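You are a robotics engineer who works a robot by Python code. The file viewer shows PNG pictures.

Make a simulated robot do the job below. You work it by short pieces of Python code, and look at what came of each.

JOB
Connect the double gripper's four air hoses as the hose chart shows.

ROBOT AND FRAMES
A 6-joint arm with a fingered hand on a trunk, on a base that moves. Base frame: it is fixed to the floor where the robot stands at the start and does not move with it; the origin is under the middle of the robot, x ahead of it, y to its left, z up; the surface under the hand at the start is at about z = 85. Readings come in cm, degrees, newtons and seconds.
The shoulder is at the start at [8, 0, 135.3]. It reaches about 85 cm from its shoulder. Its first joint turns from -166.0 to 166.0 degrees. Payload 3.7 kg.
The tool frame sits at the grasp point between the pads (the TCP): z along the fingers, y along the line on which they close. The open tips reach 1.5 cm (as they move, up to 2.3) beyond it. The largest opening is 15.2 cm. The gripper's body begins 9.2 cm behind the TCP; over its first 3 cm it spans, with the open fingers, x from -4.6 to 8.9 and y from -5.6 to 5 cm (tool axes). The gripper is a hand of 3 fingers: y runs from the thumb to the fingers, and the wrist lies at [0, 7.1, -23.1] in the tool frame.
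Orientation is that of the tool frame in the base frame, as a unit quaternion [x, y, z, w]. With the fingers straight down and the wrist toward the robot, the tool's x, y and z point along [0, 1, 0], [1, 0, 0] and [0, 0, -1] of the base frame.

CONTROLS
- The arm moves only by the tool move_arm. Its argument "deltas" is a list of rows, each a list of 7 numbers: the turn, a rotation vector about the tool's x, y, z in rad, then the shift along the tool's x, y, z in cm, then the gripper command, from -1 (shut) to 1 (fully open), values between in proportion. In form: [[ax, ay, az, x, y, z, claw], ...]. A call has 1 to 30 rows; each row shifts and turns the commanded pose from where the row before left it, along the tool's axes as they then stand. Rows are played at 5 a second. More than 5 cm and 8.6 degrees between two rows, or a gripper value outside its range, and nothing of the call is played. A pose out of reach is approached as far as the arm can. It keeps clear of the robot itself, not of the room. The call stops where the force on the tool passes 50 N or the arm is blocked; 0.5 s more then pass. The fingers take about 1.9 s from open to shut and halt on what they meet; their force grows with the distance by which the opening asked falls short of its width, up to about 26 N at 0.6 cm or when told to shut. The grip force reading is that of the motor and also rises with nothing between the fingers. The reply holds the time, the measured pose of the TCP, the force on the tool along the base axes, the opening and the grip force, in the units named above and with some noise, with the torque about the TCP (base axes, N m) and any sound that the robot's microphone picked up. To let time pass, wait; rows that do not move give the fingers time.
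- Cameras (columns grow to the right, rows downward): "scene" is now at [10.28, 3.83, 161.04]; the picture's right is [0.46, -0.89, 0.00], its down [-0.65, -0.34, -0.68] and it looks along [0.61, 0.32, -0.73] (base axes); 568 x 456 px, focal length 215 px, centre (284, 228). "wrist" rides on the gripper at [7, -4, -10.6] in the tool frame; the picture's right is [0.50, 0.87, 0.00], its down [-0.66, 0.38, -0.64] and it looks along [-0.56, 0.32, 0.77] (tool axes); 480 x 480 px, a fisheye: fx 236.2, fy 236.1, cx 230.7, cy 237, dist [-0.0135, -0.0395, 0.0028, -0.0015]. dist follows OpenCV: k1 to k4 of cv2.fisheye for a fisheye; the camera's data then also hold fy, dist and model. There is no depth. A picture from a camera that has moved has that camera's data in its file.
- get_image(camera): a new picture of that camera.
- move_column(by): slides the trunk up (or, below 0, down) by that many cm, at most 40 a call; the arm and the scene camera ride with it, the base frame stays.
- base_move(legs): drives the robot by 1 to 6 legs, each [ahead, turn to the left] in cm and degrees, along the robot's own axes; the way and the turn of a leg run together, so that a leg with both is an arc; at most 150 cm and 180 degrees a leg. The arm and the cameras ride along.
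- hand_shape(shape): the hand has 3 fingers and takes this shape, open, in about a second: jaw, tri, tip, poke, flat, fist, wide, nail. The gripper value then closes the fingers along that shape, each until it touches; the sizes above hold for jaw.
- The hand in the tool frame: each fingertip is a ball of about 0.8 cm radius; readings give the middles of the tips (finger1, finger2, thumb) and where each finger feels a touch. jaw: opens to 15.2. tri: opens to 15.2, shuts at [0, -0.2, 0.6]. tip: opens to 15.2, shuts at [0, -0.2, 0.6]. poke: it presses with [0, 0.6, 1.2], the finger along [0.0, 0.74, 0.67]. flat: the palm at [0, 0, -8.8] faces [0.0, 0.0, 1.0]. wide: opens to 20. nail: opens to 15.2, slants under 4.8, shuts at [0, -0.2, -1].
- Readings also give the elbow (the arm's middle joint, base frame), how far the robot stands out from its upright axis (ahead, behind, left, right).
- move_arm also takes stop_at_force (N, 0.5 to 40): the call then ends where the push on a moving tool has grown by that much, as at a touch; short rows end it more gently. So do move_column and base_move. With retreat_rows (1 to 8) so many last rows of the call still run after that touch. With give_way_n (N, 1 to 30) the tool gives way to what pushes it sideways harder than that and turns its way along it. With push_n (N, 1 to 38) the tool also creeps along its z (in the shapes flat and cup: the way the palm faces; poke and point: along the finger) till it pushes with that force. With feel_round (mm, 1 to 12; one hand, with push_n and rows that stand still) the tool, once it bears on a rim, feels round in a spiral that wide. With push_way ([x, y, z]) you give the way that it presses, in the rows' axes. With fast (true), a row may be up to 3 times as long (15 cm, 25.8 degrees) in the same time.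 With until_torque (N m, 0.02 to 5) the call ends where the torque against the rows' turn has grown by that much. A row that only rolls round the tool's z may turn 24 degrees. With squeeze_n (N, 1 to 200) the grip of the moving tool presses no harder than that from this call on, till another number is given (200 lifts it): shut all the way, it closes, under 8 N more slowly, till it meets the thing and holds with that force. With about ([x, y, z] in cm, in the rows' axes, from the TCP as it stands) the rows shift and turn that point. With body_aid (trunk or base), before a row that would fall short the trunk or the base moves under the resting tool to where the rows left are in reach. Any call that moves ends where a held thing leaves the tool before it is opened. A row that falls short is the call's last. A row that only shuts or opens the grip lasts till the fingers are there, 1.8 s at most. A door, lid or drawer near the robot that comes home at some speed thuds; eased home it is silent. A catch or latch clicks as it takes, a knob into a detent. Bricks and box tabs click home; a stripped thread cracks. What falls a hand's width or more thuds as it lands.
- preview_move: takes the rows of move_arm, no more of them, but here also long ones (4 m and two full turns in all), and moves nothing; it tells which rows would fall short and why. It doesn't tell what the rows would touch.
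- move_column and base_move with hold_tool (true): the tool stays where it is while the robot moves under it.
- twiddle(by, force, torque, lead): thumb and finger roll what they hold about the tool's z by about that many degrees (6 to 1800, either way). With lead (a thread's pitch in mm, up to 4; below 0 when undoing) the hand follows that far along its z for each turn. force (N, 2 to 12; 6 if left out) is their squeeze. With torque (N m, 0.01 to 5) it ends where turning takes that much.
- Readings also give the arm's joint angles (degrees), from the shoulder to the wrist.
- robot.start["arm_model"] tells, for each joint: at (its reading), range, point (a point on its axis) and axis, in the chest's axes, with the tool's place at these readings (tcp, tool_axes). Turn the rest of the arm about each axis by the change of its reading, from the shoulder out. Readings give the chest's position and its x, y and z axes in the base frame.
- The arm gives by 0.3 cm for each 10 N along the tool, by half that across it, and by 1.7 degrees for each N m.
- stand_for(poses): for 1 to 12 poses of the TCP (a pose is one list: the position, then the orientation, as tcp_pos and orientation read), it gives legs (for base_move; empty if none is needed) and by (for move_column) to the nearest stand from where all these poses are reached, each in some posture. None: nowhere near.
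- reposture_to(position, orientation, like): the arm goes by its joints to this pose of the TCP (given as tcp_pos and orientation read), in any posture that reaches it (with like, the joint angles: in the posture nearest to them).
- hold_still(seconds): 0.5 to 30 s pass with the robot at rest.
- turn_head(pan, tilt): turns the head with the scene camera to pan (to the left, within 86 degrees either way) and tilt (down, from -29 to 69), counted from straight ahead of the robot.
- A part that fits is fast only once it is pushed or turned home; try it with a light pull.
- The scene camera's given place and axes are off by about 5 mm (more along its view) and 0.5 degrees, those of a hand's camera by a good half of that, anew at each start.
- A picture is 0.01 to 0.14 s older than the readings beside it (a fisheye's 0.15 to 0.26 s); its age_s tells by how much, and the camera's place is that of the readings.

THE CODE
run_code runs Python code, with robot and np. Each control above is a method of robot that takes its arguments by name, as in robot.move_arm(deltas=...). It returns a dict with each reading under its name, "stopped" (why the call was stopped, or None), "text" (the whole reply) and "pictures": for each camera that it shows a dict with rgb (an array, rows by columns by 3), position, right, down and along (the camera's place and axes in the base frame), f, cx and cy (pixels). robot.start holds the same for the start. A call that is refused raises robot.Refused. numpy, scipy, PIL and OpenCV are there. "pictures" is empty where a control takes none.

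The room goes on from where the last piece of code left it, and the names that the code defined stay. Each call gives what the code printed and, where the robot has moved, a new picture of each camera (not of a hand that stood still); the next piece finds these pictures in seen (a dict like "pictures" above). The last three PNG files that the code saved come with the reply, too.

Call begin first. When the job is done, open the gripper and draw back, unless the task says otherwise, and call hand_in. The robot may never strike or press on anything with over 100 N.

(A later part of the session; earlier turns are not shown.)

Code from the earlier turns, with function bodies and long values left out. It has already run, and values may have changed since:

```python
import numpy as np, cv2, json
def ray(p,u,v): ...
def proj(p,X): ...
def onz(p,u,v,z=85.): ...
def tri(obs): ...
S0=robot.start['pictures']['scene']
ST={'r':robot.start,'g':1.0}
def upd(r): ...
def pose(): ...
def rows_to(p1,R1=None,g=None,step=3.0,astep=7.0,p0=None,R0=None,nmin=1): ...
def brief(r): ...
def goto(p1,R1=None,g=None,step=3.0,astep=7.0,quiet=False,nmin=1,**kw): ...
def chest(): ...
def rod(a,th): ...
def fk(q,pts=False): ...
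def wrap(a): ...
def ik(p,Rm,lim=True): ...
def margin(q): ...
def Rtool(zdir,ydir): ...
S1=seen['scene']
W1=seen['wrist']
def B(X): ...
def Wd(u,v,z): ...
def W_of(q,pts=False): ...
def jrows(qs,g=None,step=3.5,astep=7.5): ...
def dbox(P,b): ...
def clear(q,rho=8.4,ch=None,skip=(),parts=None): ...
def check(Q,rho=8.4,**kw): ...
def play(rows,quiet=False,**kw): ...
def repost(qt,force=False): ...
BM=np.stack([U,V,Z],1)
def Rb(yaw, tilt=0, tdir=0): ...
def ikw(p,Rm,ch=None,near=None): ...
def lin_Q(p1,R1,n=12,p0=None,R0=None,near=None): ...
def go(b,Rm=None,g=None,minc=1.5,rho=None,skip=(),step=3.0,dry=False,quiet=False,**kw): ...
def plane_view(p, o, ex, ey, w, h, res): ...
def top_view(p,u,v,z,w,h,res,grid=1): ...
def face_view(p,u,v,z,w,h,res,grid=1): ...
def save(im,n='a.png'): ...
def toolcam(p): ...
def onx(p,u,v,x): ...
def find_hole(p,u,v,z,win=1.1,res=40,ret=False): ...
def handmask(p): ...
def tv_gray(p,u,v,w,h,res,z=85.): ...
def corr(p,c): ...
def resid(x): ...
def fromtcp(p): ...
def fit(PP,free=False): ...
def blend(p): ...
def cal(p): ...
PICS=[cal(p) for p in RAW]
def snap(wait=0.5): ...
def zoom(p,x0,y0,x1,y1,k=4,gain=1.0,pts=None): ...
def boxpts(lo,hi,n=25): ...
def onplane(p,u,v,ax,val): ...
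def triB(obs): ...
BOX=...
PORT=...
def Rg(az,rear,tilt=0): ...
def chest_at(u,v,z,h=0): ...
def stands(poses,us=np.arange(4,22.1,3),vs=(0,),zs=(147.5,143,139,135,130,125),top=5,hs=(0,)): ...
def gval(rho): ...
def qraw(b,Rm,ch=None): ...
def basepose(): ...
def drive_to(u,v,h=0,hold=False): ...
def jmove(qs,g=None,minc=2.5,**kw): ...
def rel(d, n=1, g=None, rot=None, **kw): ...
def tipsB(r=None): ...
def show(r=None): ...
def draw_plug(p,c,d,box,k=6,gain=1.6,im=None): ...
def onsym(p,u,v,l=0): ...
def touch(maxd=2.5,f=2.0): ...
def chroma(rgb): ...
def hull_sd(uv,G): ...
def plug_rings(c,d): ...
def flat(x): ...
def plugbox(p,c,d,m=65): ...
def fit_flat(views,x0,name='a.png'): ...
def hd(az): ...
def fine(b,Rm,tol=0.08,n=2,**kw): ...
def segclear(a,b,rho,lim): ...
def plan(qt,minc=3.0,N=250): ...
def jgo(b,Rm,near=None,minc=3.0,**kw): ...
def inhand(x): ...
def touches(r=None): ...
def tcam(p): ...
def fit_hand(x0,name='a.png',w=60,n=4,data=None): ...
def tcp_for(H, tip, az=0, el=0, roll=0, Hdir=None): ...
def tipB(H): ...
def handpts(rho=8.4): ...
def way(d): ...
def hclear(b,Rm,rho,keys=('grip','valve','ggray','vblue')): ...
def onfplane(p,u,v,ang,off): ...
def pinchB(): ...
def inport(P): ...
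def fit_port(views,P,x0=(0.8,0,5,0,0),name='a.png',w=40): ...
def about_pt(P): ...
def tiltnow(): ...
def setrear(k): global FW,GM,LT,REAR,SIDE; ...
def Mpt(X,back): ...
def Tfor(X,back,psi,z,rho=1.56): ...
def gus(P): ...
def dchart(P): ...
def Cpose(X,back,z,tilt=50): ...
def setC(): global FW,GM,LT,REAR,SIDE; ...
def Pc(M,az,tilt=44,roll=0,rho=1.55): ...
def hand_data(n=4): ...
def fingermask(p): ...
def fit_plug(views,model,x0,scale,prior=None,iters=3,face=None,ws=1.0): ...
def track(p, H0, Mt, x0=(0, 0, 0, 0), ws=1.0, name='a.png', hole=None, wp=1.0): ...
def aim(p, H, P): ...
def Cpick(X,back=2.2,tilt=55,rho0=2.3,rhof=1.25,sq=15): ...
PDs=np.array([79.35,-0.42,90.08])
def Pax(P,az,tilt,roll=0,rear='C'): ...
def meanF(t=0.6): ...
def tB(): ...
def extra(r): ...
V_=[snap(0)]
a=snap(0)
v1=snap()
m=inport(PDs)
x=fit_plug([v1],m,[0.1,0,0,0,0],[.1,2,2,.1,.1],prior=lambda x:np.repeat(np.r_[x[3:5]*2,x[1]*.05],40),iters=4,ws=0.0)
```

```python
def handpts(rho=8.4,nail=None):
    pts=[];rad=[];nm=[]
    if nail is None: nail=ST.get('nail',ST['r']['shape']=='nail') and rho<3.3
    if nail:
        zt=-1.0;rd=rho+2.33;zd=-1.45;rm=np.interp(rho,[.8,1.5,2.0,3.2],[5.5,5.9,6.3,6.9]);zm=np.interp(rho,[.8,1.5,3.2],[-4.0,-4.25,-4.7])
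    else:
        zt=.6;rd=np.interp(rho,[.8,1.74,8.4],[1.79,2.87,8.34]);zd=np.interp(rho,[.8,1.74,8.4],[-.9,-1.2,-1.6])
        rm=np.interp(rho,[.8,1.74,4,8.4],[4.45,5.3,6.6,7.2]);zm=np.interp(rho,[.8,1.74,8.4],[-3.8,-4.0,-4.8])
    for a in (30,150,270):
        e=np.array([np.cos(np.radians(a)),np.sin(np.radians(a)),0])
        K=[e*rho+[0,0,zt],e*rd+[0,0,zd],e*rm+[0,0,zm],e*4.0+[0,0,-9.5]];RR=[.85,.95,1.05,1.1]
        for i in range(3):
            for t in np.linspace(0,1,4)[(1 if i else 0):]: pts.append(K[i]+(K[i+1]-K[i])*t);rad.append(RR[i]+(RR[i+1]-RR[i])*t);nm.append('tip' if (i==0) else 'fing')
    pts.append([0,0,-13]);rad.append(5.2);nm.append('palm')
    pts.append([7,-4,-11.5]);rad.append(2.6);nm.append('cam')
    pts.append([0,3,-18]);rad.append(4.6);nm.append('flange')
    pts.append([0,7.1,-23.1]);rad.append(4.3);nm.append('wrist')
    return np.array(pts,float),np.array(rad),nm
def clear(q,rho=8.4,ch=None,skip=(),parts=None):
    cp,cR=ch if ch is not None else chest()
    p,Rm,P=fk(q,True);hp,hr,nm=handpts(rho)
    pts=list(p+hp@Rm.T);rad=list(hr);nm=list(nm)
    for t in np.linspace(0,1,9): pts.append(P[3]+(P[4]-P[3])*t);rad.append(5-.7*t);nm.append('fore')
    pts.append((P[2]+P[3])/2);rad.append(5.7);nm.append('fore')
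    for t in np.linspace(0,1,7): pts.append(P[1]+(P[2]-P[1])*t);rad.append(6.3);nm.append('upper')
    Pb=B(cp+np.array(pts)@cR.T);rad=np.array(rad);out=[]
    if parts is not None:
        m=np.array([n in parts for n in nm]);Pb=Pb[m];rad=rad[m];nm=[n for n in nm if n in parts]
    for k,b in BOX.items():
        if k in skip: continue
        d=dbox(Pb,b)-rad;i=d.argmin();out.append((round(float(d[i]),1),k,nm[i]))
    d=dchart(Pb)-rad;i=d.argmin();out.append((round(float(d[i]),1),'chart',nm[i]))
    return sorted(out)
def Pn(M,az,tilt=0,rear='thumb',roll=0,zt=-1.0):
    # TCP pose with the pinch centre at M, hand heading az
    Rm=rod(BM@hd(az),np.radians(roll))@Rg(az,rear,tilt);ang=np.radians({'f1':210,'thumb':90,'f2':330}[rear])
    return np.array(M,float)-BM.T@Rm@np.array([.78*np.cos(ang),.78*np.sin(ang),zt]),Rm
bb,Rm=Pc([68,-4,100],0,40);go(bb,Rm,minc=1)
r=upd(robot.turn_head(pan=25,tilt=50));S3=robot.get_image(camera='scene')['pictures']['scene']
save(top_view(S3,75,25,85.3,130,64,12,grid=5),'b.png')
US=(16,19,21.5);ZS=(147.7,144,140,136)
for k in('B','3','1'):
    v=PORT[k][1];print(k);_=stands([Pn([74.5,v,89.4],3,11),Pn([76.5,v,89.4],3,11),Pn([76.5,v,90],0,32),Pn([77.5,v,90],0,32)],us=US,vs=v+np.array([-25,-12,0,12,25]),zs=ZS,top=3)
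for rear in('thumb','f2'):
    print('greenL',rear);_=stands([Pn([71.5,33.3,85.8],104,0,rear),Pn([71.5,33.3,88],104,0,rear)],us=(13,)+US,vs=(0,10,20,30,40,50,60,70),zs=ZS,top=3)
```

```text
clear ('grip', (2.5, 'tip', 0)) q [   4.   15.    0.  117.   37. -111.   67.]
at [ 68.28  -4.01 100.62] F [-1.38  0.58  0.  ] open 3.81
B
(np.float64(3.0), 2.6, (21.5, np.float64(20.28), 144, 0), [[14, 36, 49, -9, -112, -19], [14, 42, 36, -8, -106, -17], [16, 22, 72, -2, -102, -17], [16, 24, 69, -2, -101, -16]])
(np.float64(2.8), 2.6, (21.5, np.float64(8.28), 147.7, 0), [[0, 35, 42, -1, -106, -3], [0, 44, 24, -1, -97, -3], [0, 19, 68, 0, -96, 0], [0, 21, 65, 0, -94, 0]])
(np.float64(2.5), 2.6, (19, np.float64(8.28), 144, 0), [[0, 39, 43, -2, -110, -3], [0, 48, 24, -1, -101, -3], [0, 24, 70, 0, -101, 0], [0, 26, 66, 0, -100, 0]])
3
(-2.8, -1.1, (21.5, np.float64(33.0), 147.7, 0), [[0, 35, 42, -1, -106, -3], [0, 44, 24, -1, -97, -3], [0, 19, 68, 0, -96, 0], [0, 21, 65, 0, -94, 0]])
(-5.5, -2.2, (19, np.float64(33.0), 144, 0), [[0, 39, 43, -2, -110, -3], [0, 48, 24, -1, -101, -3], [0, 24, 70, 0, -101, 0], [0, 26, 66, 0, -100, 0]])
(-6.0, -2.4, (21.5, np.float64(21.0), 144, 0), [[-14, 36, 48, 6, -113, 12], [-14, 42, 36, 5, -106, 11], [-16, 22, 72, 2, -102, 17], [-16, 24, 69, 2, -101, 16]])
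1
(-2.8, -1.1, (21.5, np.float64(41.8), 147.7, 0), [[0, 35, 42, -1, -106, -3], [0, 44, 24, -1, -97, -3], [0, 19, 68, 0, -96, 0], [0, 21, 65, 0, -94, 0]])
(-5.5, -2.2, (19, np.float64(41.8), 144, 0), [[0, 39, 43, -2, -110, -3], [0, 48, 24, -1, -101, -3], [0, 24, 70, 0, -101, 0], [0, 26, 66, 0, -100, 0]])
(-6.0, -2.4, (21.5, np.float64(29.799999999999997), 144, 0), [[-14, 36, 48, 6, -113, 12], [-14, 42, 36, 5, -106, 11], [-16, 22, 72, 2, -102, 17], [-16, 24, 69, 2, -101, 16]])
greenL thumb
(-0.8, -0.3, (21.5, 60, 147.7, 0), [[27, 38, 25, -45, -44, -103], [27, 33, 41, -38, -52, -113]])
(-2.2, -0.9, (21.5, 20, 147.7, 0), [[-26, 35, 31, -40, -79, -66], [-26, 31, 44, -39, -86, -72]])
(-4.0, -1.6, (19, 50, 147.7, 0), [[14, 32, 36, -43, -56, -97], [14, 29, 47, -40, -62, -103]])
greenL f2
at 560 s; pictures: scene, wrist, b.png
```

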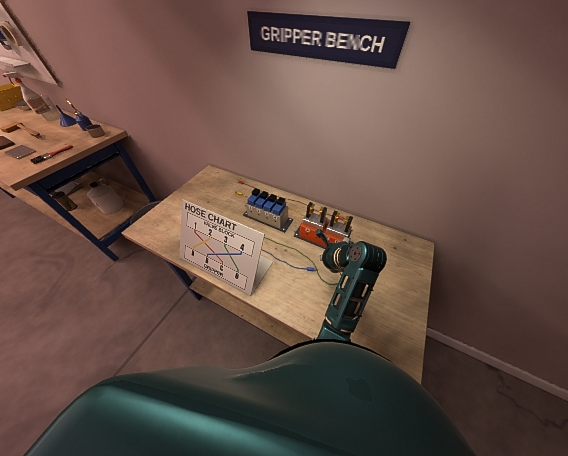

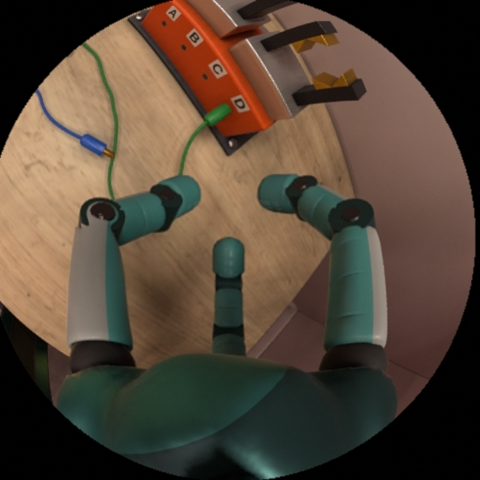

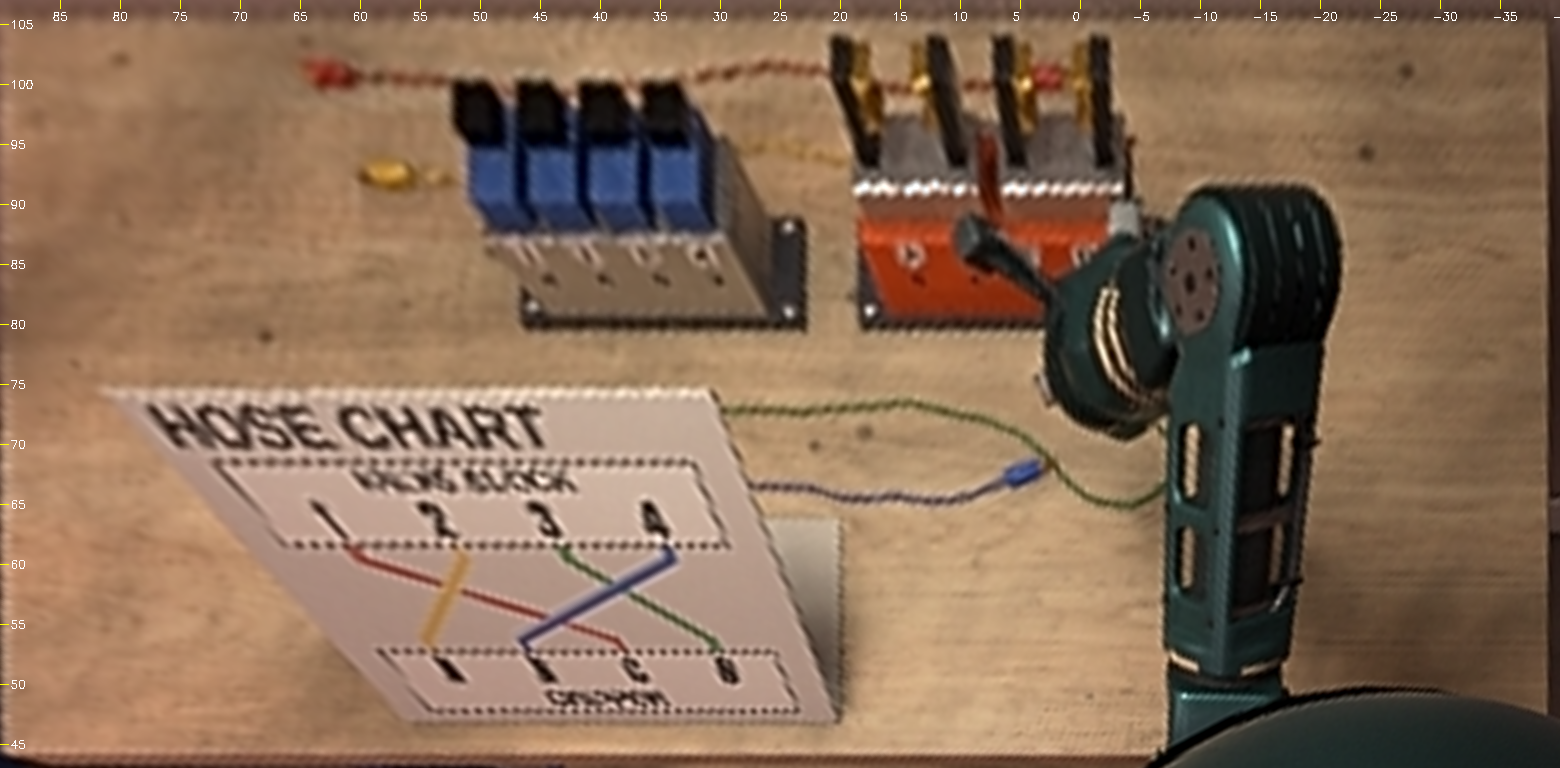

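```python
ARM=('fore','upper','wrist','flange')
for rear,zt,roll in(('thumb',-1,0),('thumb',.6,0),('f1',-1,15),('f1',.6,15),('C',.6,-17)):
  for tilt in((5,11,16,22,28,35) if rear!='C' else (30,35,40)):
    out=[]
    for ub in np.arange(6,22.6,1.5):
        ch=chest_at(ub,33,147.7)
        P=[(Pn([u,33,90],0,tilt,rear,roll,zt) if rear!='C' else Pc([u,33,90],0,tilt,roll)) for u in(75.3,77.3)]
        qs=[qraw(b,Rm,ch) for b,Rm in P]
        if any(q is None for q in qs) or min(margin(q) for q in qs)<0 or min(q[3] for q in qs)<22: continue
        out.append((float(ub),min(clear(q,2,ch,parts=ARM,skip=list(BOX))[0][0] for q in qs),round(qs[1][3]),round(qs[0][5])))
    print(rear,zt,tilt,out[:4])
```

```text
thumb -1 5 []
thumb -1 11 [(22.5, 2.3, 32, -108)]
thumb -1 16 [(21.0, 1.6, 37, -105), (22.5, 0.8, 46, -108)]
thumb -1 22 [(18.0, 1.7, 31, -97), (19.5, 0.9, 42, -100), (21.0, 0.2, 50, -103), (22.5, -0.3, 57, -105)]
thumb -1 28 [(16.5, 0.7, 36, -92), (18.0, 0.2, 46, -95), (19.5, -0.3, 53, -97), (21.0, -0.7, 59, -99)]
thumb -1 35 [(13.5, 0.2, 28, -82), (15.0, -0.4, 40, -85), (16.5, -0.8, 49, -88), (18.0, -1.1, 56, -90)]
thumb 0.6 5 []
thumb 0.6 11 [(21.0, 3.3, 31, -110), (22.5, 2.2, 43, -114)]
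thumb 0.6 16 [(19.5, 2.6, 37, -107), (21.0, 1.8, 47, -110), (22.5, 1.1, 54, -113)]
thumb 0.6 22 [(16.5, 2.6, 32, -99), (18.0, 1.8, 43, -103), (19.5, 1.2, 51, -105), (21.0, 0.7, 58, -108)]
thumb 0.6 28 [(15.0, 1.7, 38, -94), (16.5, 1.1, 47, -97), (18.0, 0.7, 55, -100), (19.5, 0.3, 61, -102)]
thumb 0.6 35 [(12.0, 0.8, 32, -84), (13.5, 0.4, 43, -88), (15.0, 0.1, 51, -90), (16.5, -0.1, 58, -93)]
f1 -1 5 [(15.0, 0.6, 35, -58), (16.5, 0.1, 45, -61), (18.0, -0.3, 53, -63), (19.5, -0.6, 59, -65)]
f1 -1 11 [(13.5, -0.4, 37, -53), (15.0, -0.7, 46, -56), (16.5, -1.0, 53, -58), (18.0, -1.2, 59, -60)]
f1 -1 16 [(12.0, -1.2, 34, -48), (13.5, -1.4, 44, -51), (15.0, -1.6, 52, -53), (16.5, -1.8, 58, -54)]
f1 -1 22 [(10.5, -2.4, 31, -42), (12.0, -2.6, 42, -45), (13.5, -2.8, 50, -47), (15.0, -2.9, 56, -49)]
f1 -1 28 [(10.5, -4.2, 37, -39), (12.0, -4.2, 46, -41), (13.5, -4.3, 53, -43), (15.0, -4.3, 59, -44)]
f1 -1 35 [(9.0, -4.4, 27, -33), (10.5, -4.4, 39, -35), (12.0, -4.4, 47, -36), (13.5, -4.4, 54, -38)]
f1 0.6 5 [(13.5, 1.9, 33, -59), (15.0, 1.3, 44, -62), (16.5, 0.9, 52, -65), (18.0, 0.6, 58, -67)]
f1 0.6 11 [(12.0, 0.8, 36, -54), (13.5, 0.5, 46, -57), (15.0, 0.2, 53, -59), (16.5, -0.0, 60, -61)]
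f1 0.6 16 [(10.5, -0.1, 35, -50), (12.0, -0.3, 45, -52), (13.5, -0.5, 52, -55), (15.0, -0.7, 59, -56)]
f1 0.6 22 [(9.0, -1.4, 33, -44), (10.5, -1.6, 44, -47), (12.0, -1.7, 51, -49), (13.5, -1.7, 58, -50)]
f1 0.6 28 [(7.5, -3.0, 27, -38), (9.0, -3.0, 40, -41), (10.5, -3.0, 48, -43), (12.0, -3.0, 55, -44)]
f1 0.6 35 [(7.5, -4.0, 33, -34), (9.0, -4.0, 43, -36), (10.5, -4.0, 50, -38), (12.0, -4.0, 56, -39)]
C 0.6 30 [(12.0, 1.3, 32, -74), (13.5, 0.9, 43, -77), (15.0, 0.6, 51, -80), (16.5, 0.3, 58, -82)]
C 0.6 35 [(10.5, 0.4, 31, -69), (12.0, 0.2, 42, -72), (13.5, -0.1, 51, -75), (15.0, -0.4, 57, -77)]
C 0.6 40 [(9.0, -0.6, 27, -63), (10.5, -0.8, 40, -67), (12.0, -1.1, 49, -69), (13.5, -1.2, 56, -71)]
at 560 s; pictures: none, as the robot has not moved
```

```python
def arm_overlay(S,q,k=6):
    p,Rm,P=W_of(q,True);ax=P[4]-P[3];ax/=np.linalg.norm(ax);pts=[]
    for t in(0,-4,-8,-12,-16):
        c=P[4]+ax*t;n=np.cross(ax,c-S['position']);n/=np.linalg.norm(n)
        pts+=[c+n*r for r in(-5,-4,-3,0,3,4,5)]
    uv=proj(S,np.array(pts));c=uv.mean(0).astype(int);return zoom(S,c[0]-55,c[1]-65,c[0]+55,c[1]+65,k,1.5,pts=uv)
ims=[]
q=np.array(ST['r']['joint angles'],float)
for qq in([22,42,0,70,0,-70,0],[22,42,0,70,88,-70,0]):
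    P=plan(np.array(qq,float));jmove(P);upd(robot.turn_head(pan=-20,tilt=45));upd(robot.hold_still(seconds=.5))
    S=robot.get_image(camera='scene')['pictures']['scene'];ims.append(arm_overlay(S,ST['r']['joint angles']))
save(np.hstack(ims))
print('chart TR',triB([(S0,120+588/5-.4,160+333/5-.4),(S1,130+561/5-.4,190+296/5-.4),(W1,240+72/4,292/4),(PICS[9],460,290)]))
```

```text
clear ('ggray', (6.5, 'tip', 2)) 13
at [ 90.69 -33.57 111.22] [22.0, 42.0, 0.0, 70.5, -0.1, -70.5, -0.1]
clear ('wall', (11.8, 'tip', 6)) 12
at [ 90.82 -14.84 126.69] [21.8, 42.3, 0.0, 69.9, 87.6, -69.6, 0.4]
chart TR (array([ 59.16,  19.96, 107.93]), [2.3, 1.14, 11.07, 8.53])
at 570 s; pictures: scene, wrist, a.png
```

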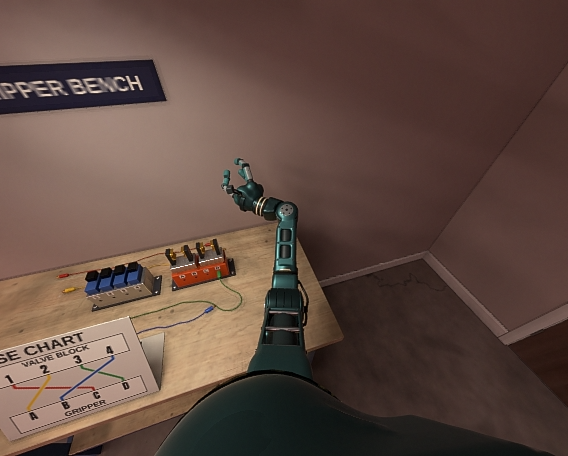

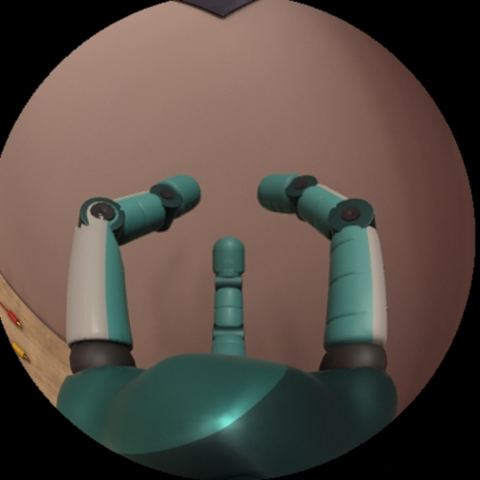

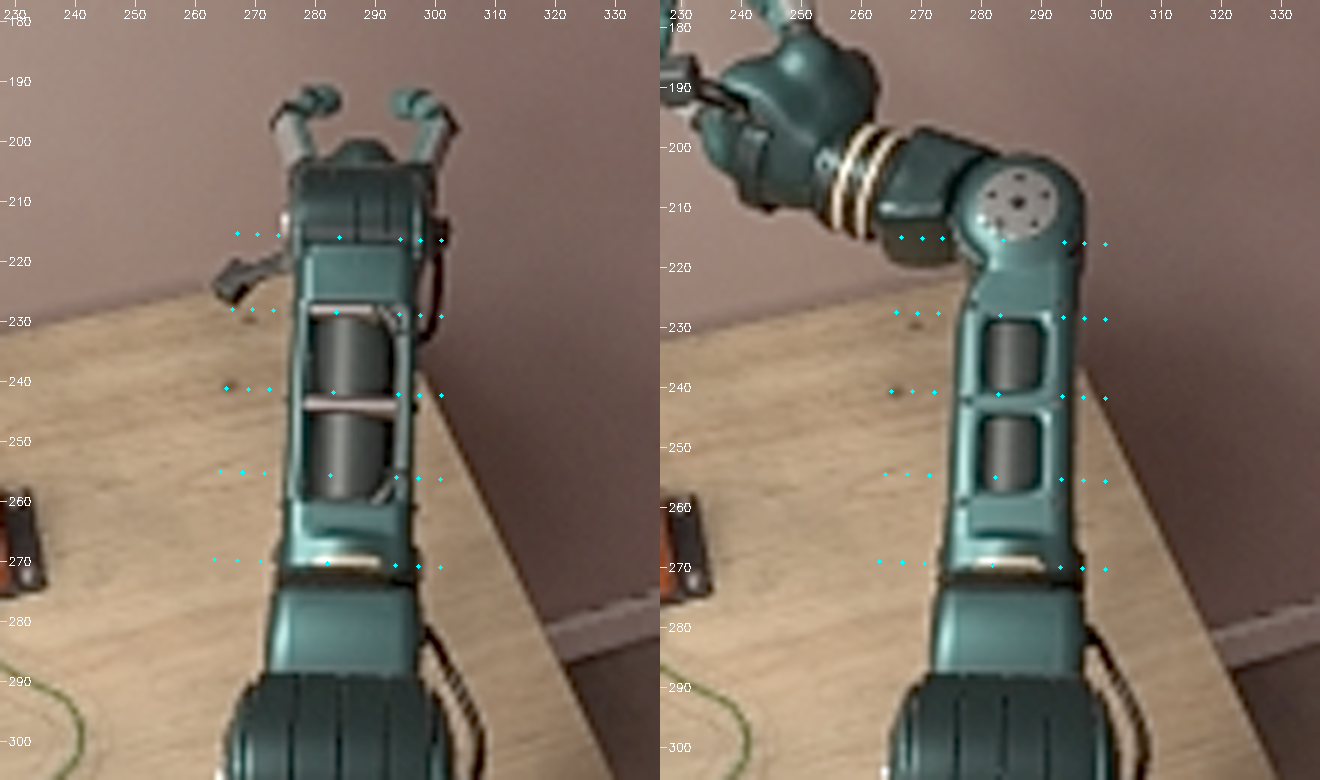

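```python
_hp=handpts
def handpts(rho=8.4,nail=None):
    p,r,n=_hp(rho,nail);r[-1]=3.4;r[-2]=4.0;return p,r,n
def clear(q,rho=8.4,ch=None,skip=(),parts=None):
    cp,cR=ch if ch is not None else chest()
    p,Rm,P=fk(q,True);hp,hr,nm=handpts(rho)
    pts=list(p+hp@Rm.T);rad=list(hr);nm=list(nm);rf=3.05*max(1,min(1.24,abs(np.cos(np.radians(q[4])))+abs(np.sin(np.radians(q[4])))))
    for t in np.linspace(0,1,15): pts.append(P[3]+(P[4]-P[3])*t);rad.append(rf+0.3*(1-t));nm.append('fore')
    pts.append((P[2]+P[3])/2);rad.append(4.8);nm.append('fore')
    for t in np.linspace(0,1,7): pts.append(P[1]+(P[2]-P[1])*t);rad.append(5.6);nm.append('upper')
    Pb=B(cp+np.array(pts)@cR.T);rad=np.array(rad);out=[]
    if parts is not None:
        m=np.array([n in parts for n in nm]);Pb=Pb[m];rad=rad[m];nm=[n for n in nm if n in parts]
    for k,b in BOX.items():
        if k in skip: continue
        d=dbox(Pb,b)-rad;i=d.argmin();out.append((round(float(d[i]),1),k,nm[i]))
    d=dchart(Pb)-rad;i=d.argmin();out.append((round(float(d[i]),1),'chart',nm[i]))
    return sorted(out)
r=upd(robot.move_column(by=10.1));print(B(chest()[0]))
jgo([68,-10,118],Rb(120,25,0),near=[0,18,0,125,-30,-95,-130])
drive_to(19,33)
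upd(robot.turn_head(pan=0,tilt=48))
rel([0,0,0],3,g=gval(5))
SV=[]
for b_,y,t,td in(([72,30,112],130,8,0),([72,44,112],125,8,0),([71,34,104],120,0,0),([71,42,104],120,0,0)):
    try: go(b_,Rb(y,t,td),minc=2.5);SV.append(snap())
    except RuntimeError as e: print(e)
save(cv2.resize(np.hstack([x['rgb'] for x in SV[:2]]),None,fx=1.8,fy=1.8,interpolation=cv2.INTER_CUBIC))
save(cv2.resize(np.hstack([x['rgb'] for x in SV[2:]]),None,fx=1.8,fy=1.8,interpolation=cv2.INTER_CUBIC),'b.png')
```

```text
[ 14.06  -9.87 147.63]
[[-7.0, 22.0, 124.0, -42.0, -101.0, -128.0]]
clear ('wall', (13.6, 'tip', 0)) 31
at [ 67.82  -9.84 118.31] [-7.1, 22.5, 0.0, 125.1, -41.8, -101.5, -128.2]
drive clearance 7.6
None [19.9 33.2 -1.1] [ 73.63  29.81 118.21] [-7.1, 22.5, 0.0, 125.1, -41.7, -101.4, -128.1]
clear ('chart', (6.8, 'tip', 11)) q [  -5.   22.    0.  115.  -32. -101. -141.]
at [ 71.94  30.01 111.93] F [ 0.48  0.88 -1.3 ] open 8.31
clear ('chart', (6.8, 'tip', 0)) q [ -25.   28.    0.  105.  -46. -109. -123.]
at [ 71.98  43.84 112.41] F [-0.9 -0.6 -0.3] open 8.33
clear ('chart', (3.5, 'fing', 11)) q [ -11.   21.    0.   98.  -38. -101. -124.]
at [ 70.99  34.12 103.78] F [-0.71 -0.14  0.3 ] open 8.33
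clear ('chart', (3.5, 'fing', 0)) q [ -22.   25.    0.   93.  -41. -105. -115.]
at [ 71.01  41.94 103.8 ] F [-0.05 -0.63  0.1 ] open 8.33
at 598 s; pictures: scene, wrist, a.png, b.png
```

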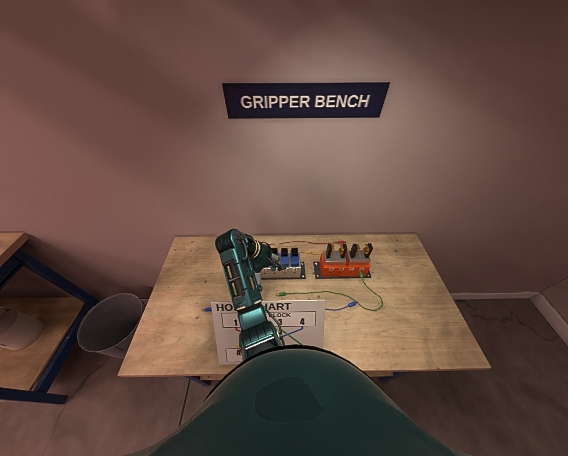

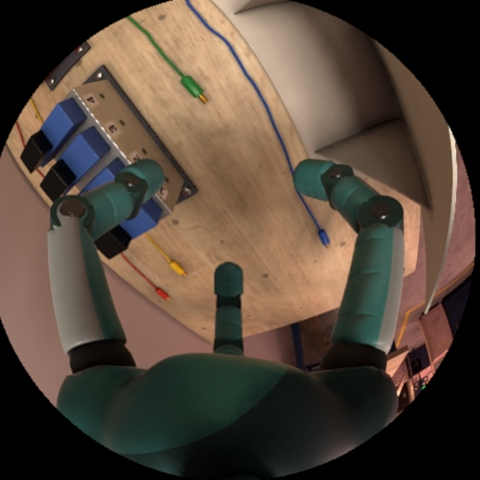

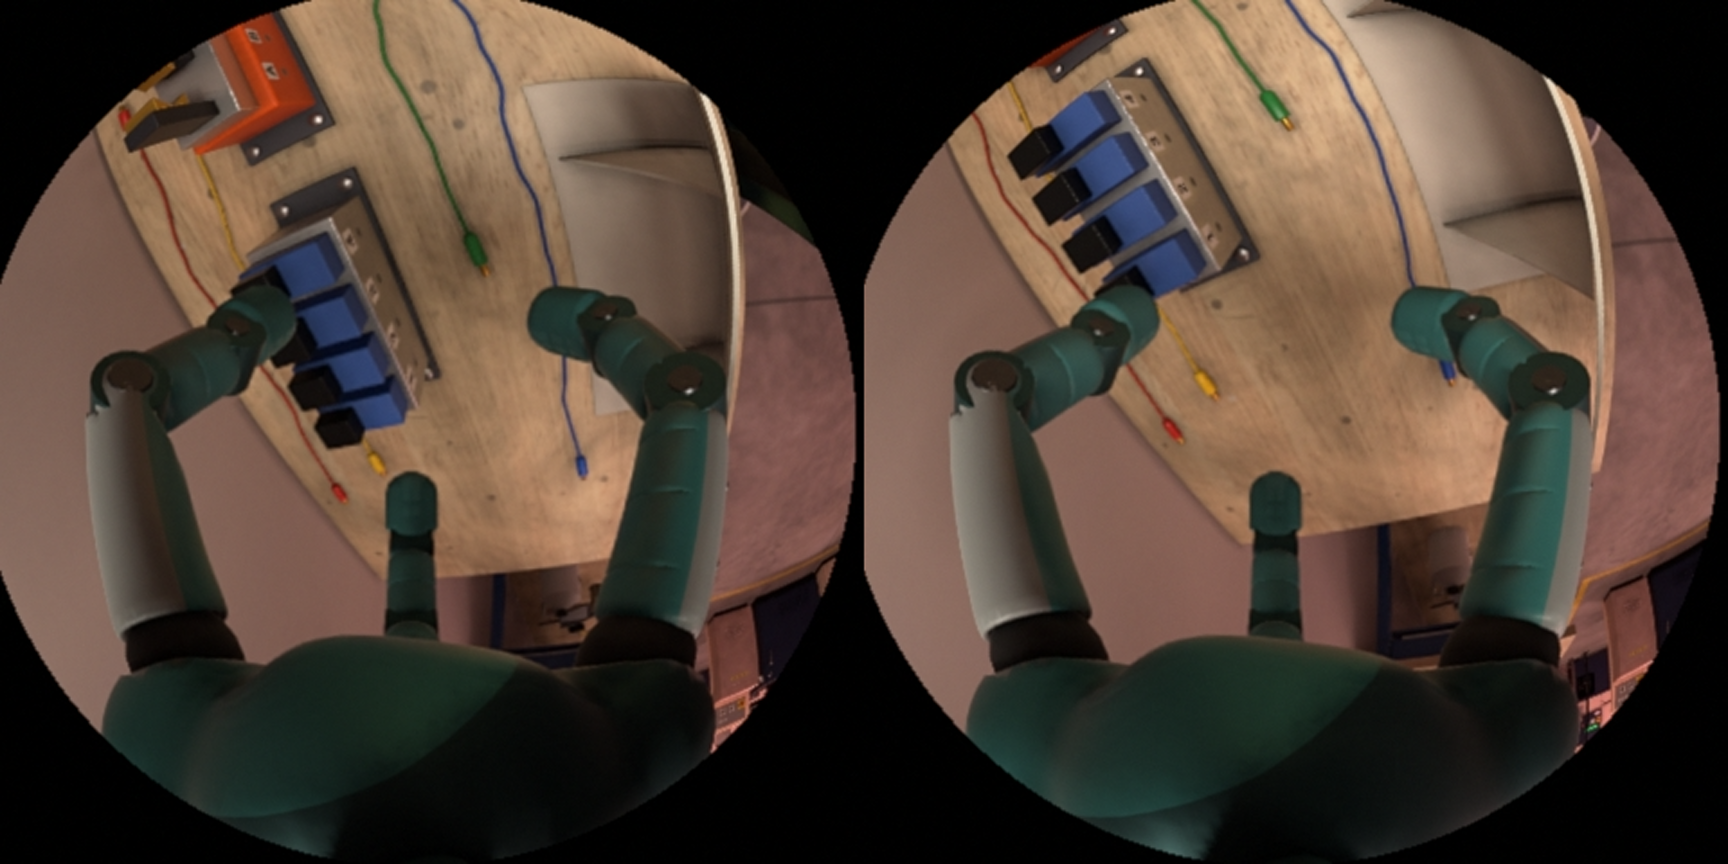

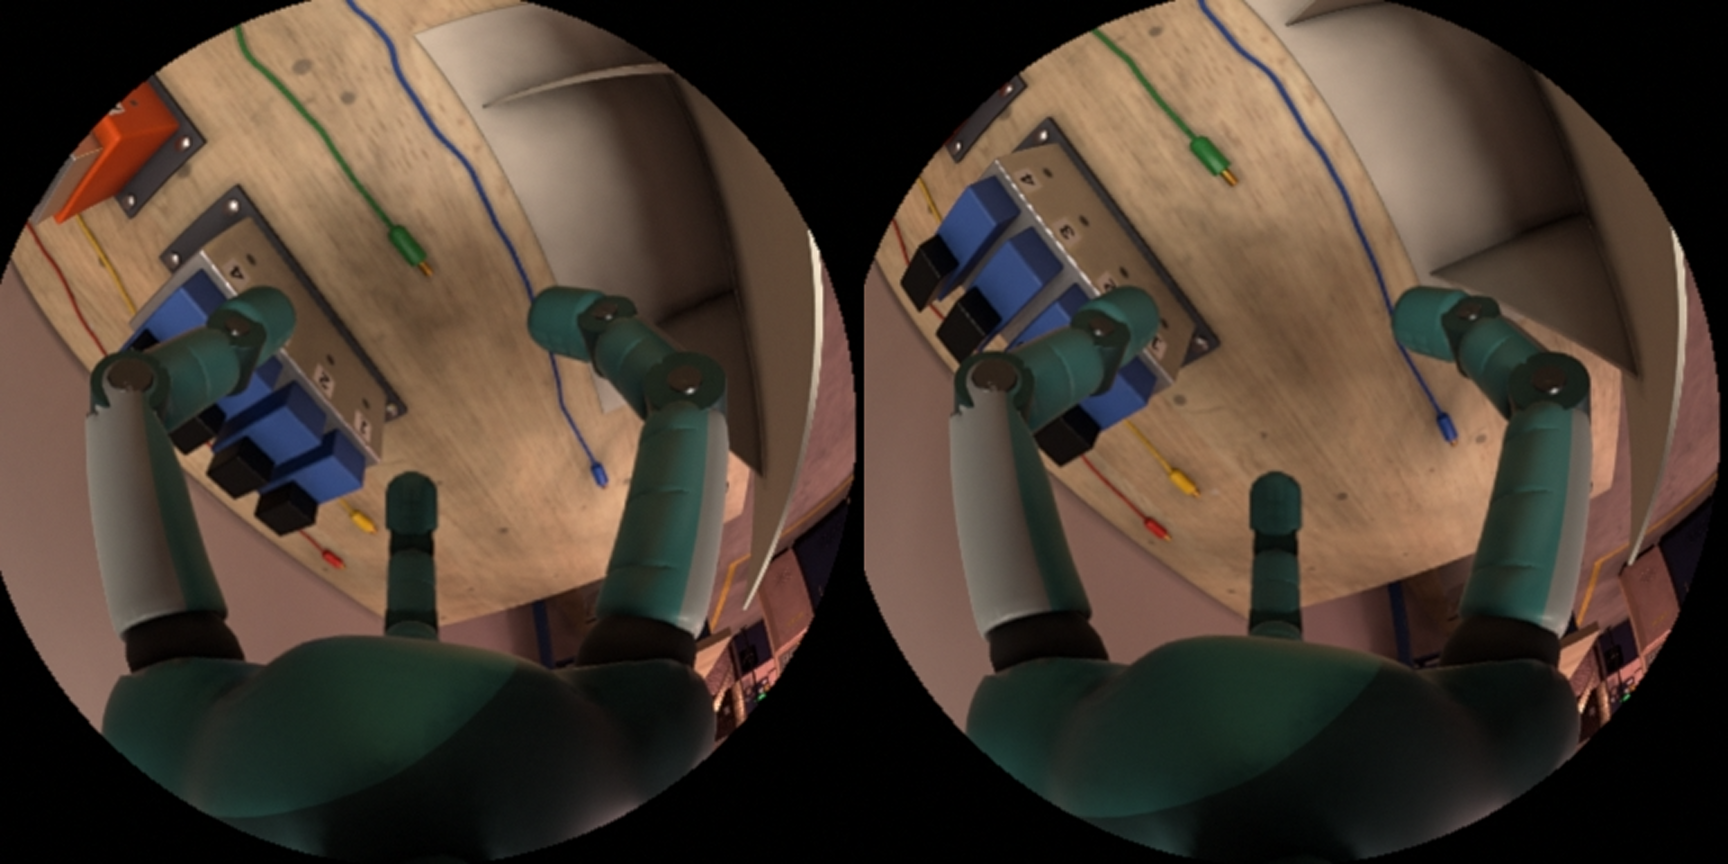

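```python
import time
print(PORT); print(BOX)
from PIL import Image
im=np.vstack([np.hstack([SV[0]['rgb'],SV[1]['rgb']]),np.hstack([SV[2]['rgb'],SV[3]['rgb']])])
Image.fromarray(im).resize((1440,1440),Image.LANCZOS).save('sv.png')
```

```text
ray (p, u, v)
proj (p, X)
onz (p, u, v, z=85.0)
tri (obs)
upd (r)
pose ()
rows_to (p1, R1=None, g=None, step=3.0, astep=7.0, p0=None, R0=None, nmin=1)
brief (r)
goto (p1, R1=None, g=None, step=3.0, astep=7.0, quiet=False, nmin=1, **kw)
fk (q, pts=False)
chest ()
least_squares (fun, x0, jac='2-point', bounds=(-inf, inf), method='trf', ftol=1e-08, xtol=1e-08, gtol=1e-08, x_scale=None, loss='linear', f_scale=1.0, diff_step=None, tr_solver=None, tr_options=None, jac_sparsity=None, max_nfev=None, verbose=0, args=(), kwargs=None, callback=None, workers=None)
rod (a, th)
wrap (a)
ik (p, Rm, lim=True)
margin (q)
Rtool (zdir, ydir)
B (X)
Wd (u, v, z)
W_of (q, pts=False)
jrows (qs, g=None, step=3.5, astep=7.5)
dbox (P, b)
dchart (P)
handpts (rho=8.4, nail=None)
clear (q, rho=8.4, ch=None, skip=(), parts=None)
check (Q, rho=8.4, **kw)
play (rows, quiet=False, **kw)
repost (qt, force=False)
Rb (yaw, tilt=0, tdir=0)
ikw (p, Rm, ch=None, near=None)
lin_Q (p1, R1, n=12, p0=None, R0=None, near=None)
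snap (wait=0.5)
plane_view (p, o, ex, ey, w, h, res)
top_view (p, u, v, z, w, h, res, grid=1)
face_view (p, u, v, z, w, h, res, grid=1)
save (im, n='a.png')
toolcam (p)
onx (p, u, v, x)
find_hole (p, u, v, z, win=1.1, res=40, ret=False)
handmask (p)
tv_gray (p, u, v, w, h, res, z=85.0)
m (x)
corr (p, c)
resid (x)
fromtcp (p)
fit (PP, free=False)
blend (p)
cal (p)
zoom (p, x0, y0, x1, y1, k=4, gain=1.0, pts=None)
boxpts (lo, hi, n=25)
onplane (p, u, v, ax, val)
triB (obs)
Rg (az, rear, tilt=0)
chest_at (u, v, z, h=0)
stands (poses, us=array([ 4.,  7., 10., 13., 16., 19., 22.]), vs=(0,), zs=(147.5, 143, 139, 135, 130, 125), top=5, hs=(0,))
gval (rho)
qraw (b, Rm, ch=None)
basepose ()
drive_to (u, v, h=0, hold=False)
jmove (qs, g=None, minc=2.5, **kw)
rel (d, n=1, g=None, rot=None, **kw)
tipsB (r=None)
show (r=None)
plug_rings (c, d)
draw_plug (p, c, d, box, k=6, gain=1.6, im=None)
onsym (p, u, v, l=0)
touch (maxd=2.5, f=2.0)
Pc (M, az, tilt=44, roll=0, rho=1.55)
chroma (rgb)
hull_sd (uv, G)
fit_plug (views, model, x0, scale, prior=None, iters=3, face=None, ws=1.0)
flat (x)
plugbox (p, c, d, m=65)
fit_flat (views, x0, name='a.png')
hd (az)
fine (b, Rm, tol=0.08, n=2, **kw)
segclear (a, b, rho, lim)
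plan (qt, minc=3.0, N=250)
jgo (b, Rm, near=None, minc=3.0, **kw)
inhand (x)
touches (r=None)
tcam (p)
fit_hand (x0, name='a.png', w=60, n=4, data=None)
hand_data (n=4)
tcp_for (H, tip, az=0, el=0, roll=0, Hdir=None)
tipB (H)
way (d)
hclear (b, Rm, rho, keys=('grip', 'valve', 'ggray', 'vblue'))
onfplane (p, u, v, ang, off)
pinchB ()
inport (P)
fit_port (views, P, x0=(0.8, 0, 5, 0, 0), name='a.png', w=40)
about_pt (P)
tiltnow ()
setrear (k)
Mpt (X, back)
Tfor (X, back, psi, z, rho=1.56)
gus (P)
Cpose (X, back, z, tilt=50)
setC ()
fingermask (p)
track (p, H0, Mt, x0=(0, 0, 0, 0), ws=1.0, name='a.png', hole=None, wp=1.0)
aim (p, H, P)
Cpick (X, back=2.2, tilt=55, rho0=2.3, rhof=1.25, sq=15)
Pax (P, az, tilt, roll=0, rear='C')
meanF (t=0.6)
tB ()
extra (r)
Pn (M, az, tilt=0, rear='thumb', roll=0, zt=-1.0)
arm_overlay (S, q, k=6)
_hp (rho=8.4, nail=None)
{'A': [79.35, 12.69, 90.05], 'B': [79.35, 8.28, 90.05], 'C': [79.35, 3.88, 90.05], 'D': [79.35, -0.52, 90.05], '1': [79.35, 41.8, 90.05], '2': [79.35, 37.4, 90.05], '3': [79.35, 33.0, 90.05], '4': [79.35, 28.6, 90.05]}
{'table': ([43.5, -39.5, 80], [106, 90, 85]), 'valve': ([79.35, 25.9, 85], [87.3, 44.2, 94]), 'vblue': ([80, 26.3, 94], [86.7, 43.8, 97]), 'vblack': ([82.7, 26.5, 97], [86.3, 43.5, 99.7]), 'vplate': ([78.7, 23.6, 85], [88, 46.6, 86]), 'grip': ([79.35, -4.2, 85], [87.3, 16, 94]), 'ggray': ([80.7, -3.7, 94], [86, 15.4, 97]), 'gjaw': ([82, -3, 97], [84.9, 15, 103.5]), 'gplate': ([78.7, -6.5, 85], [88, 18.5, 86]), 'wall': ([106.5, -100, 0], [120, 200, 250]), 'foot': ([46, 19.9, 85], [63.1, 56, 85.4])}
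at 598 s; pictures: sv.png
```

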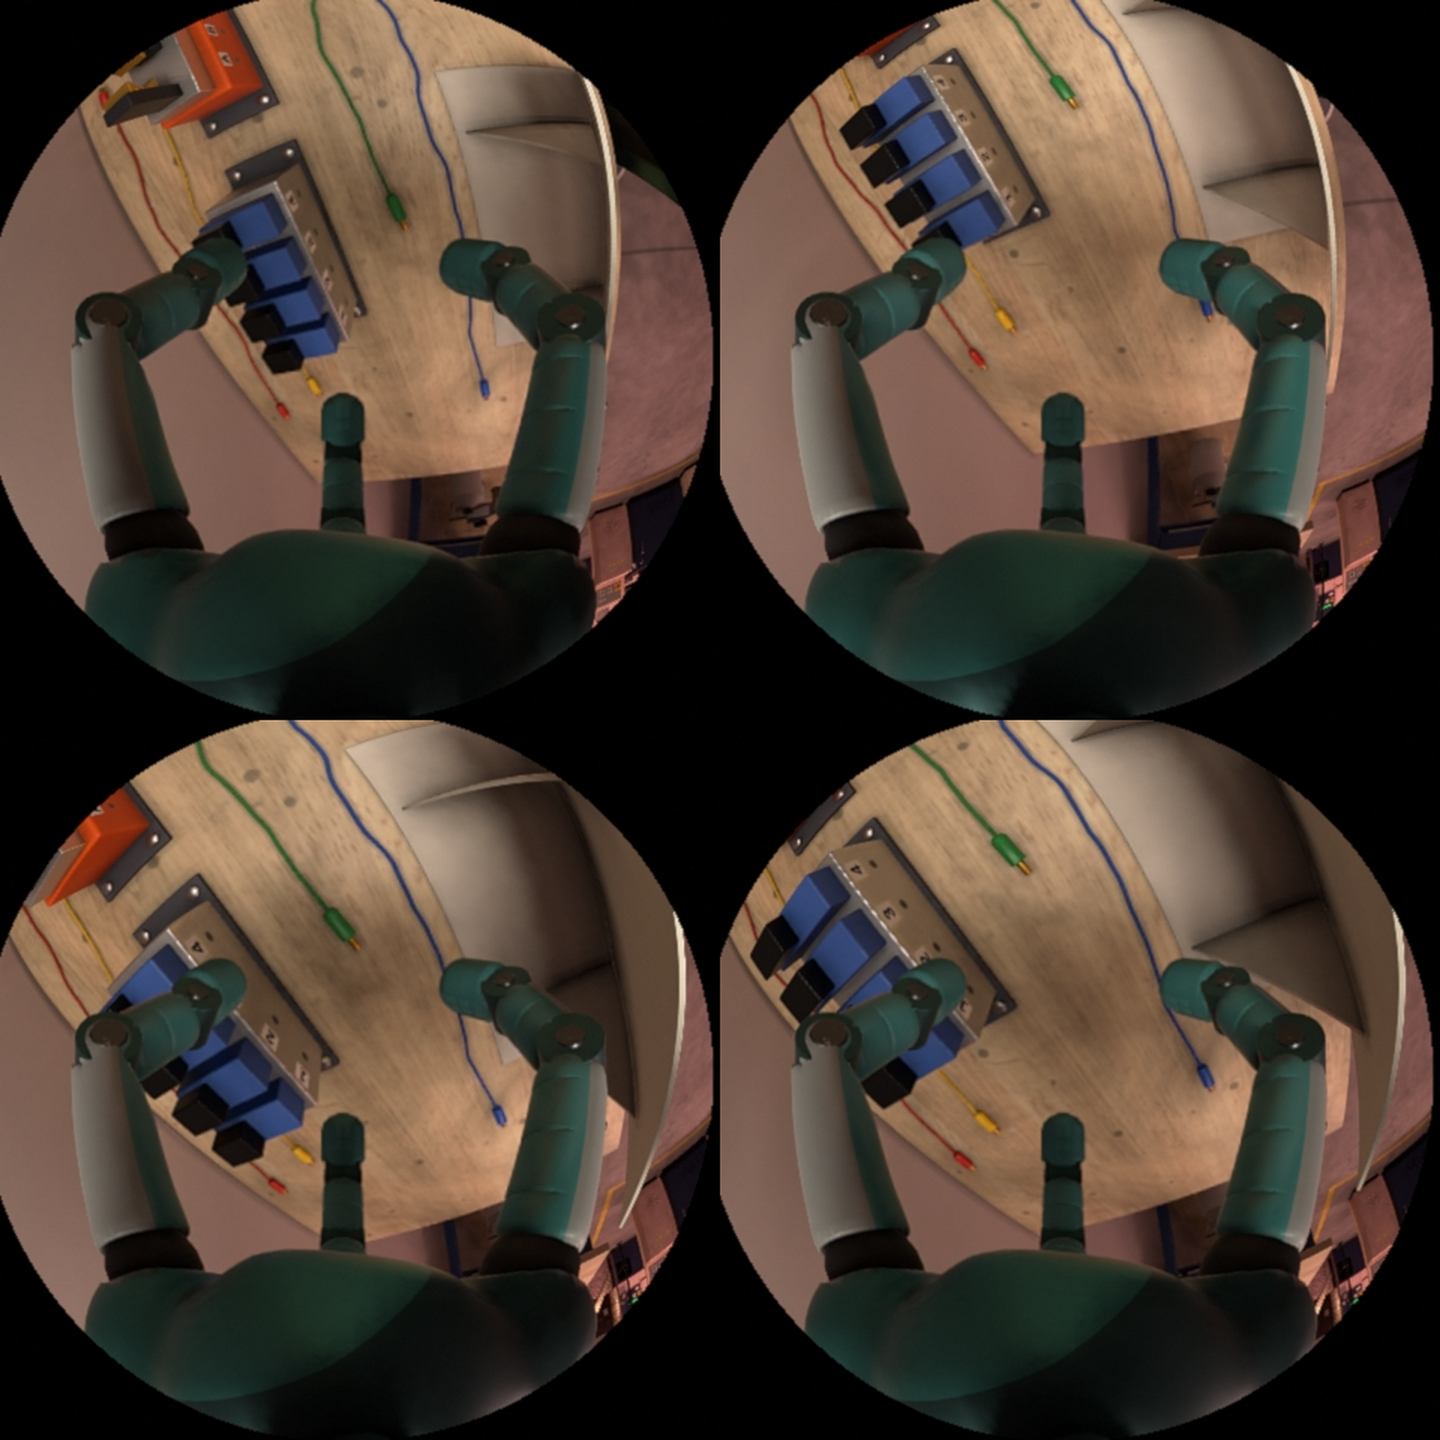

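```python
for i,p in enumerate(SV): print(i,np.round(B(p['position']),1))
ims=[]
for p in SV:
    im=zoom(p,240,0,480,400,3,1.5)
    for (uu,zz,col) in ((59.3,108.3,(255,0,0)),):
        P=np.array([BM@np.array([uu,v,zz]) for v in np.linspace(19.7,56,25)])
        for x,y in proj(p,P): cv2.circle(im,(int((x-240+.5)*3),int((y+.5)*3)),2,col,-1)
    ims.append(im[:, 240:])
save(np.hstack(ims),'a.png')
for k in '1234':
    for i,p in enumerate(SV):
        h=find_hole(p,*PORT[k])
        if h is not None: print(k,i,np.round(h[0],1),np.round(h[1],2),round(h[2],2))
save(np.vstack([face_view(p,79.35,35,90,22,10,40) for p in SV[2:]]),'b.png')
```

```text
0 [ 67.7  22.5 122.2]
1 [ 67.1  36.7 122.4]
2 [ 67.   27.2 114.6]
3 [ 66.8  35.  114.5]
1 0 [230.4 200.8] [79.35 41.92 89.66] 0.97
1 1 [196.5 125.5] [79.35 41.75 89.61] 0.9
1 2 [202.8 223.8] [79.35 41.74 89.92] 0.84
2 1 [182.4 100.4] [79.35 37.31 89.62] 0.86
2 2 [183.1 199.5] [79.35 37.34 89.94] 0.8
3 0 [210.1 154.1] [79.35 33.02 89.69] 0.98
3 1 [168.3  76.3] [79.35 32.9  89.63] 0.87
3 3 [121.8 122.3] [79.35 32.86 89.81] 0.8
4 0 [198.8 128.5] [79.35 28.63 89.67] 0.82
4 1 [154.8  53.8] [79.35 28.44 89.66] 0.85
4 2 [139.1 143.8] [79.35 28.52 89.96] 0.81
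4 3 [101.6  95.6] [79.35 28.45 89.82] 0.79
at 598 s; pictures: a.png, b.png
```

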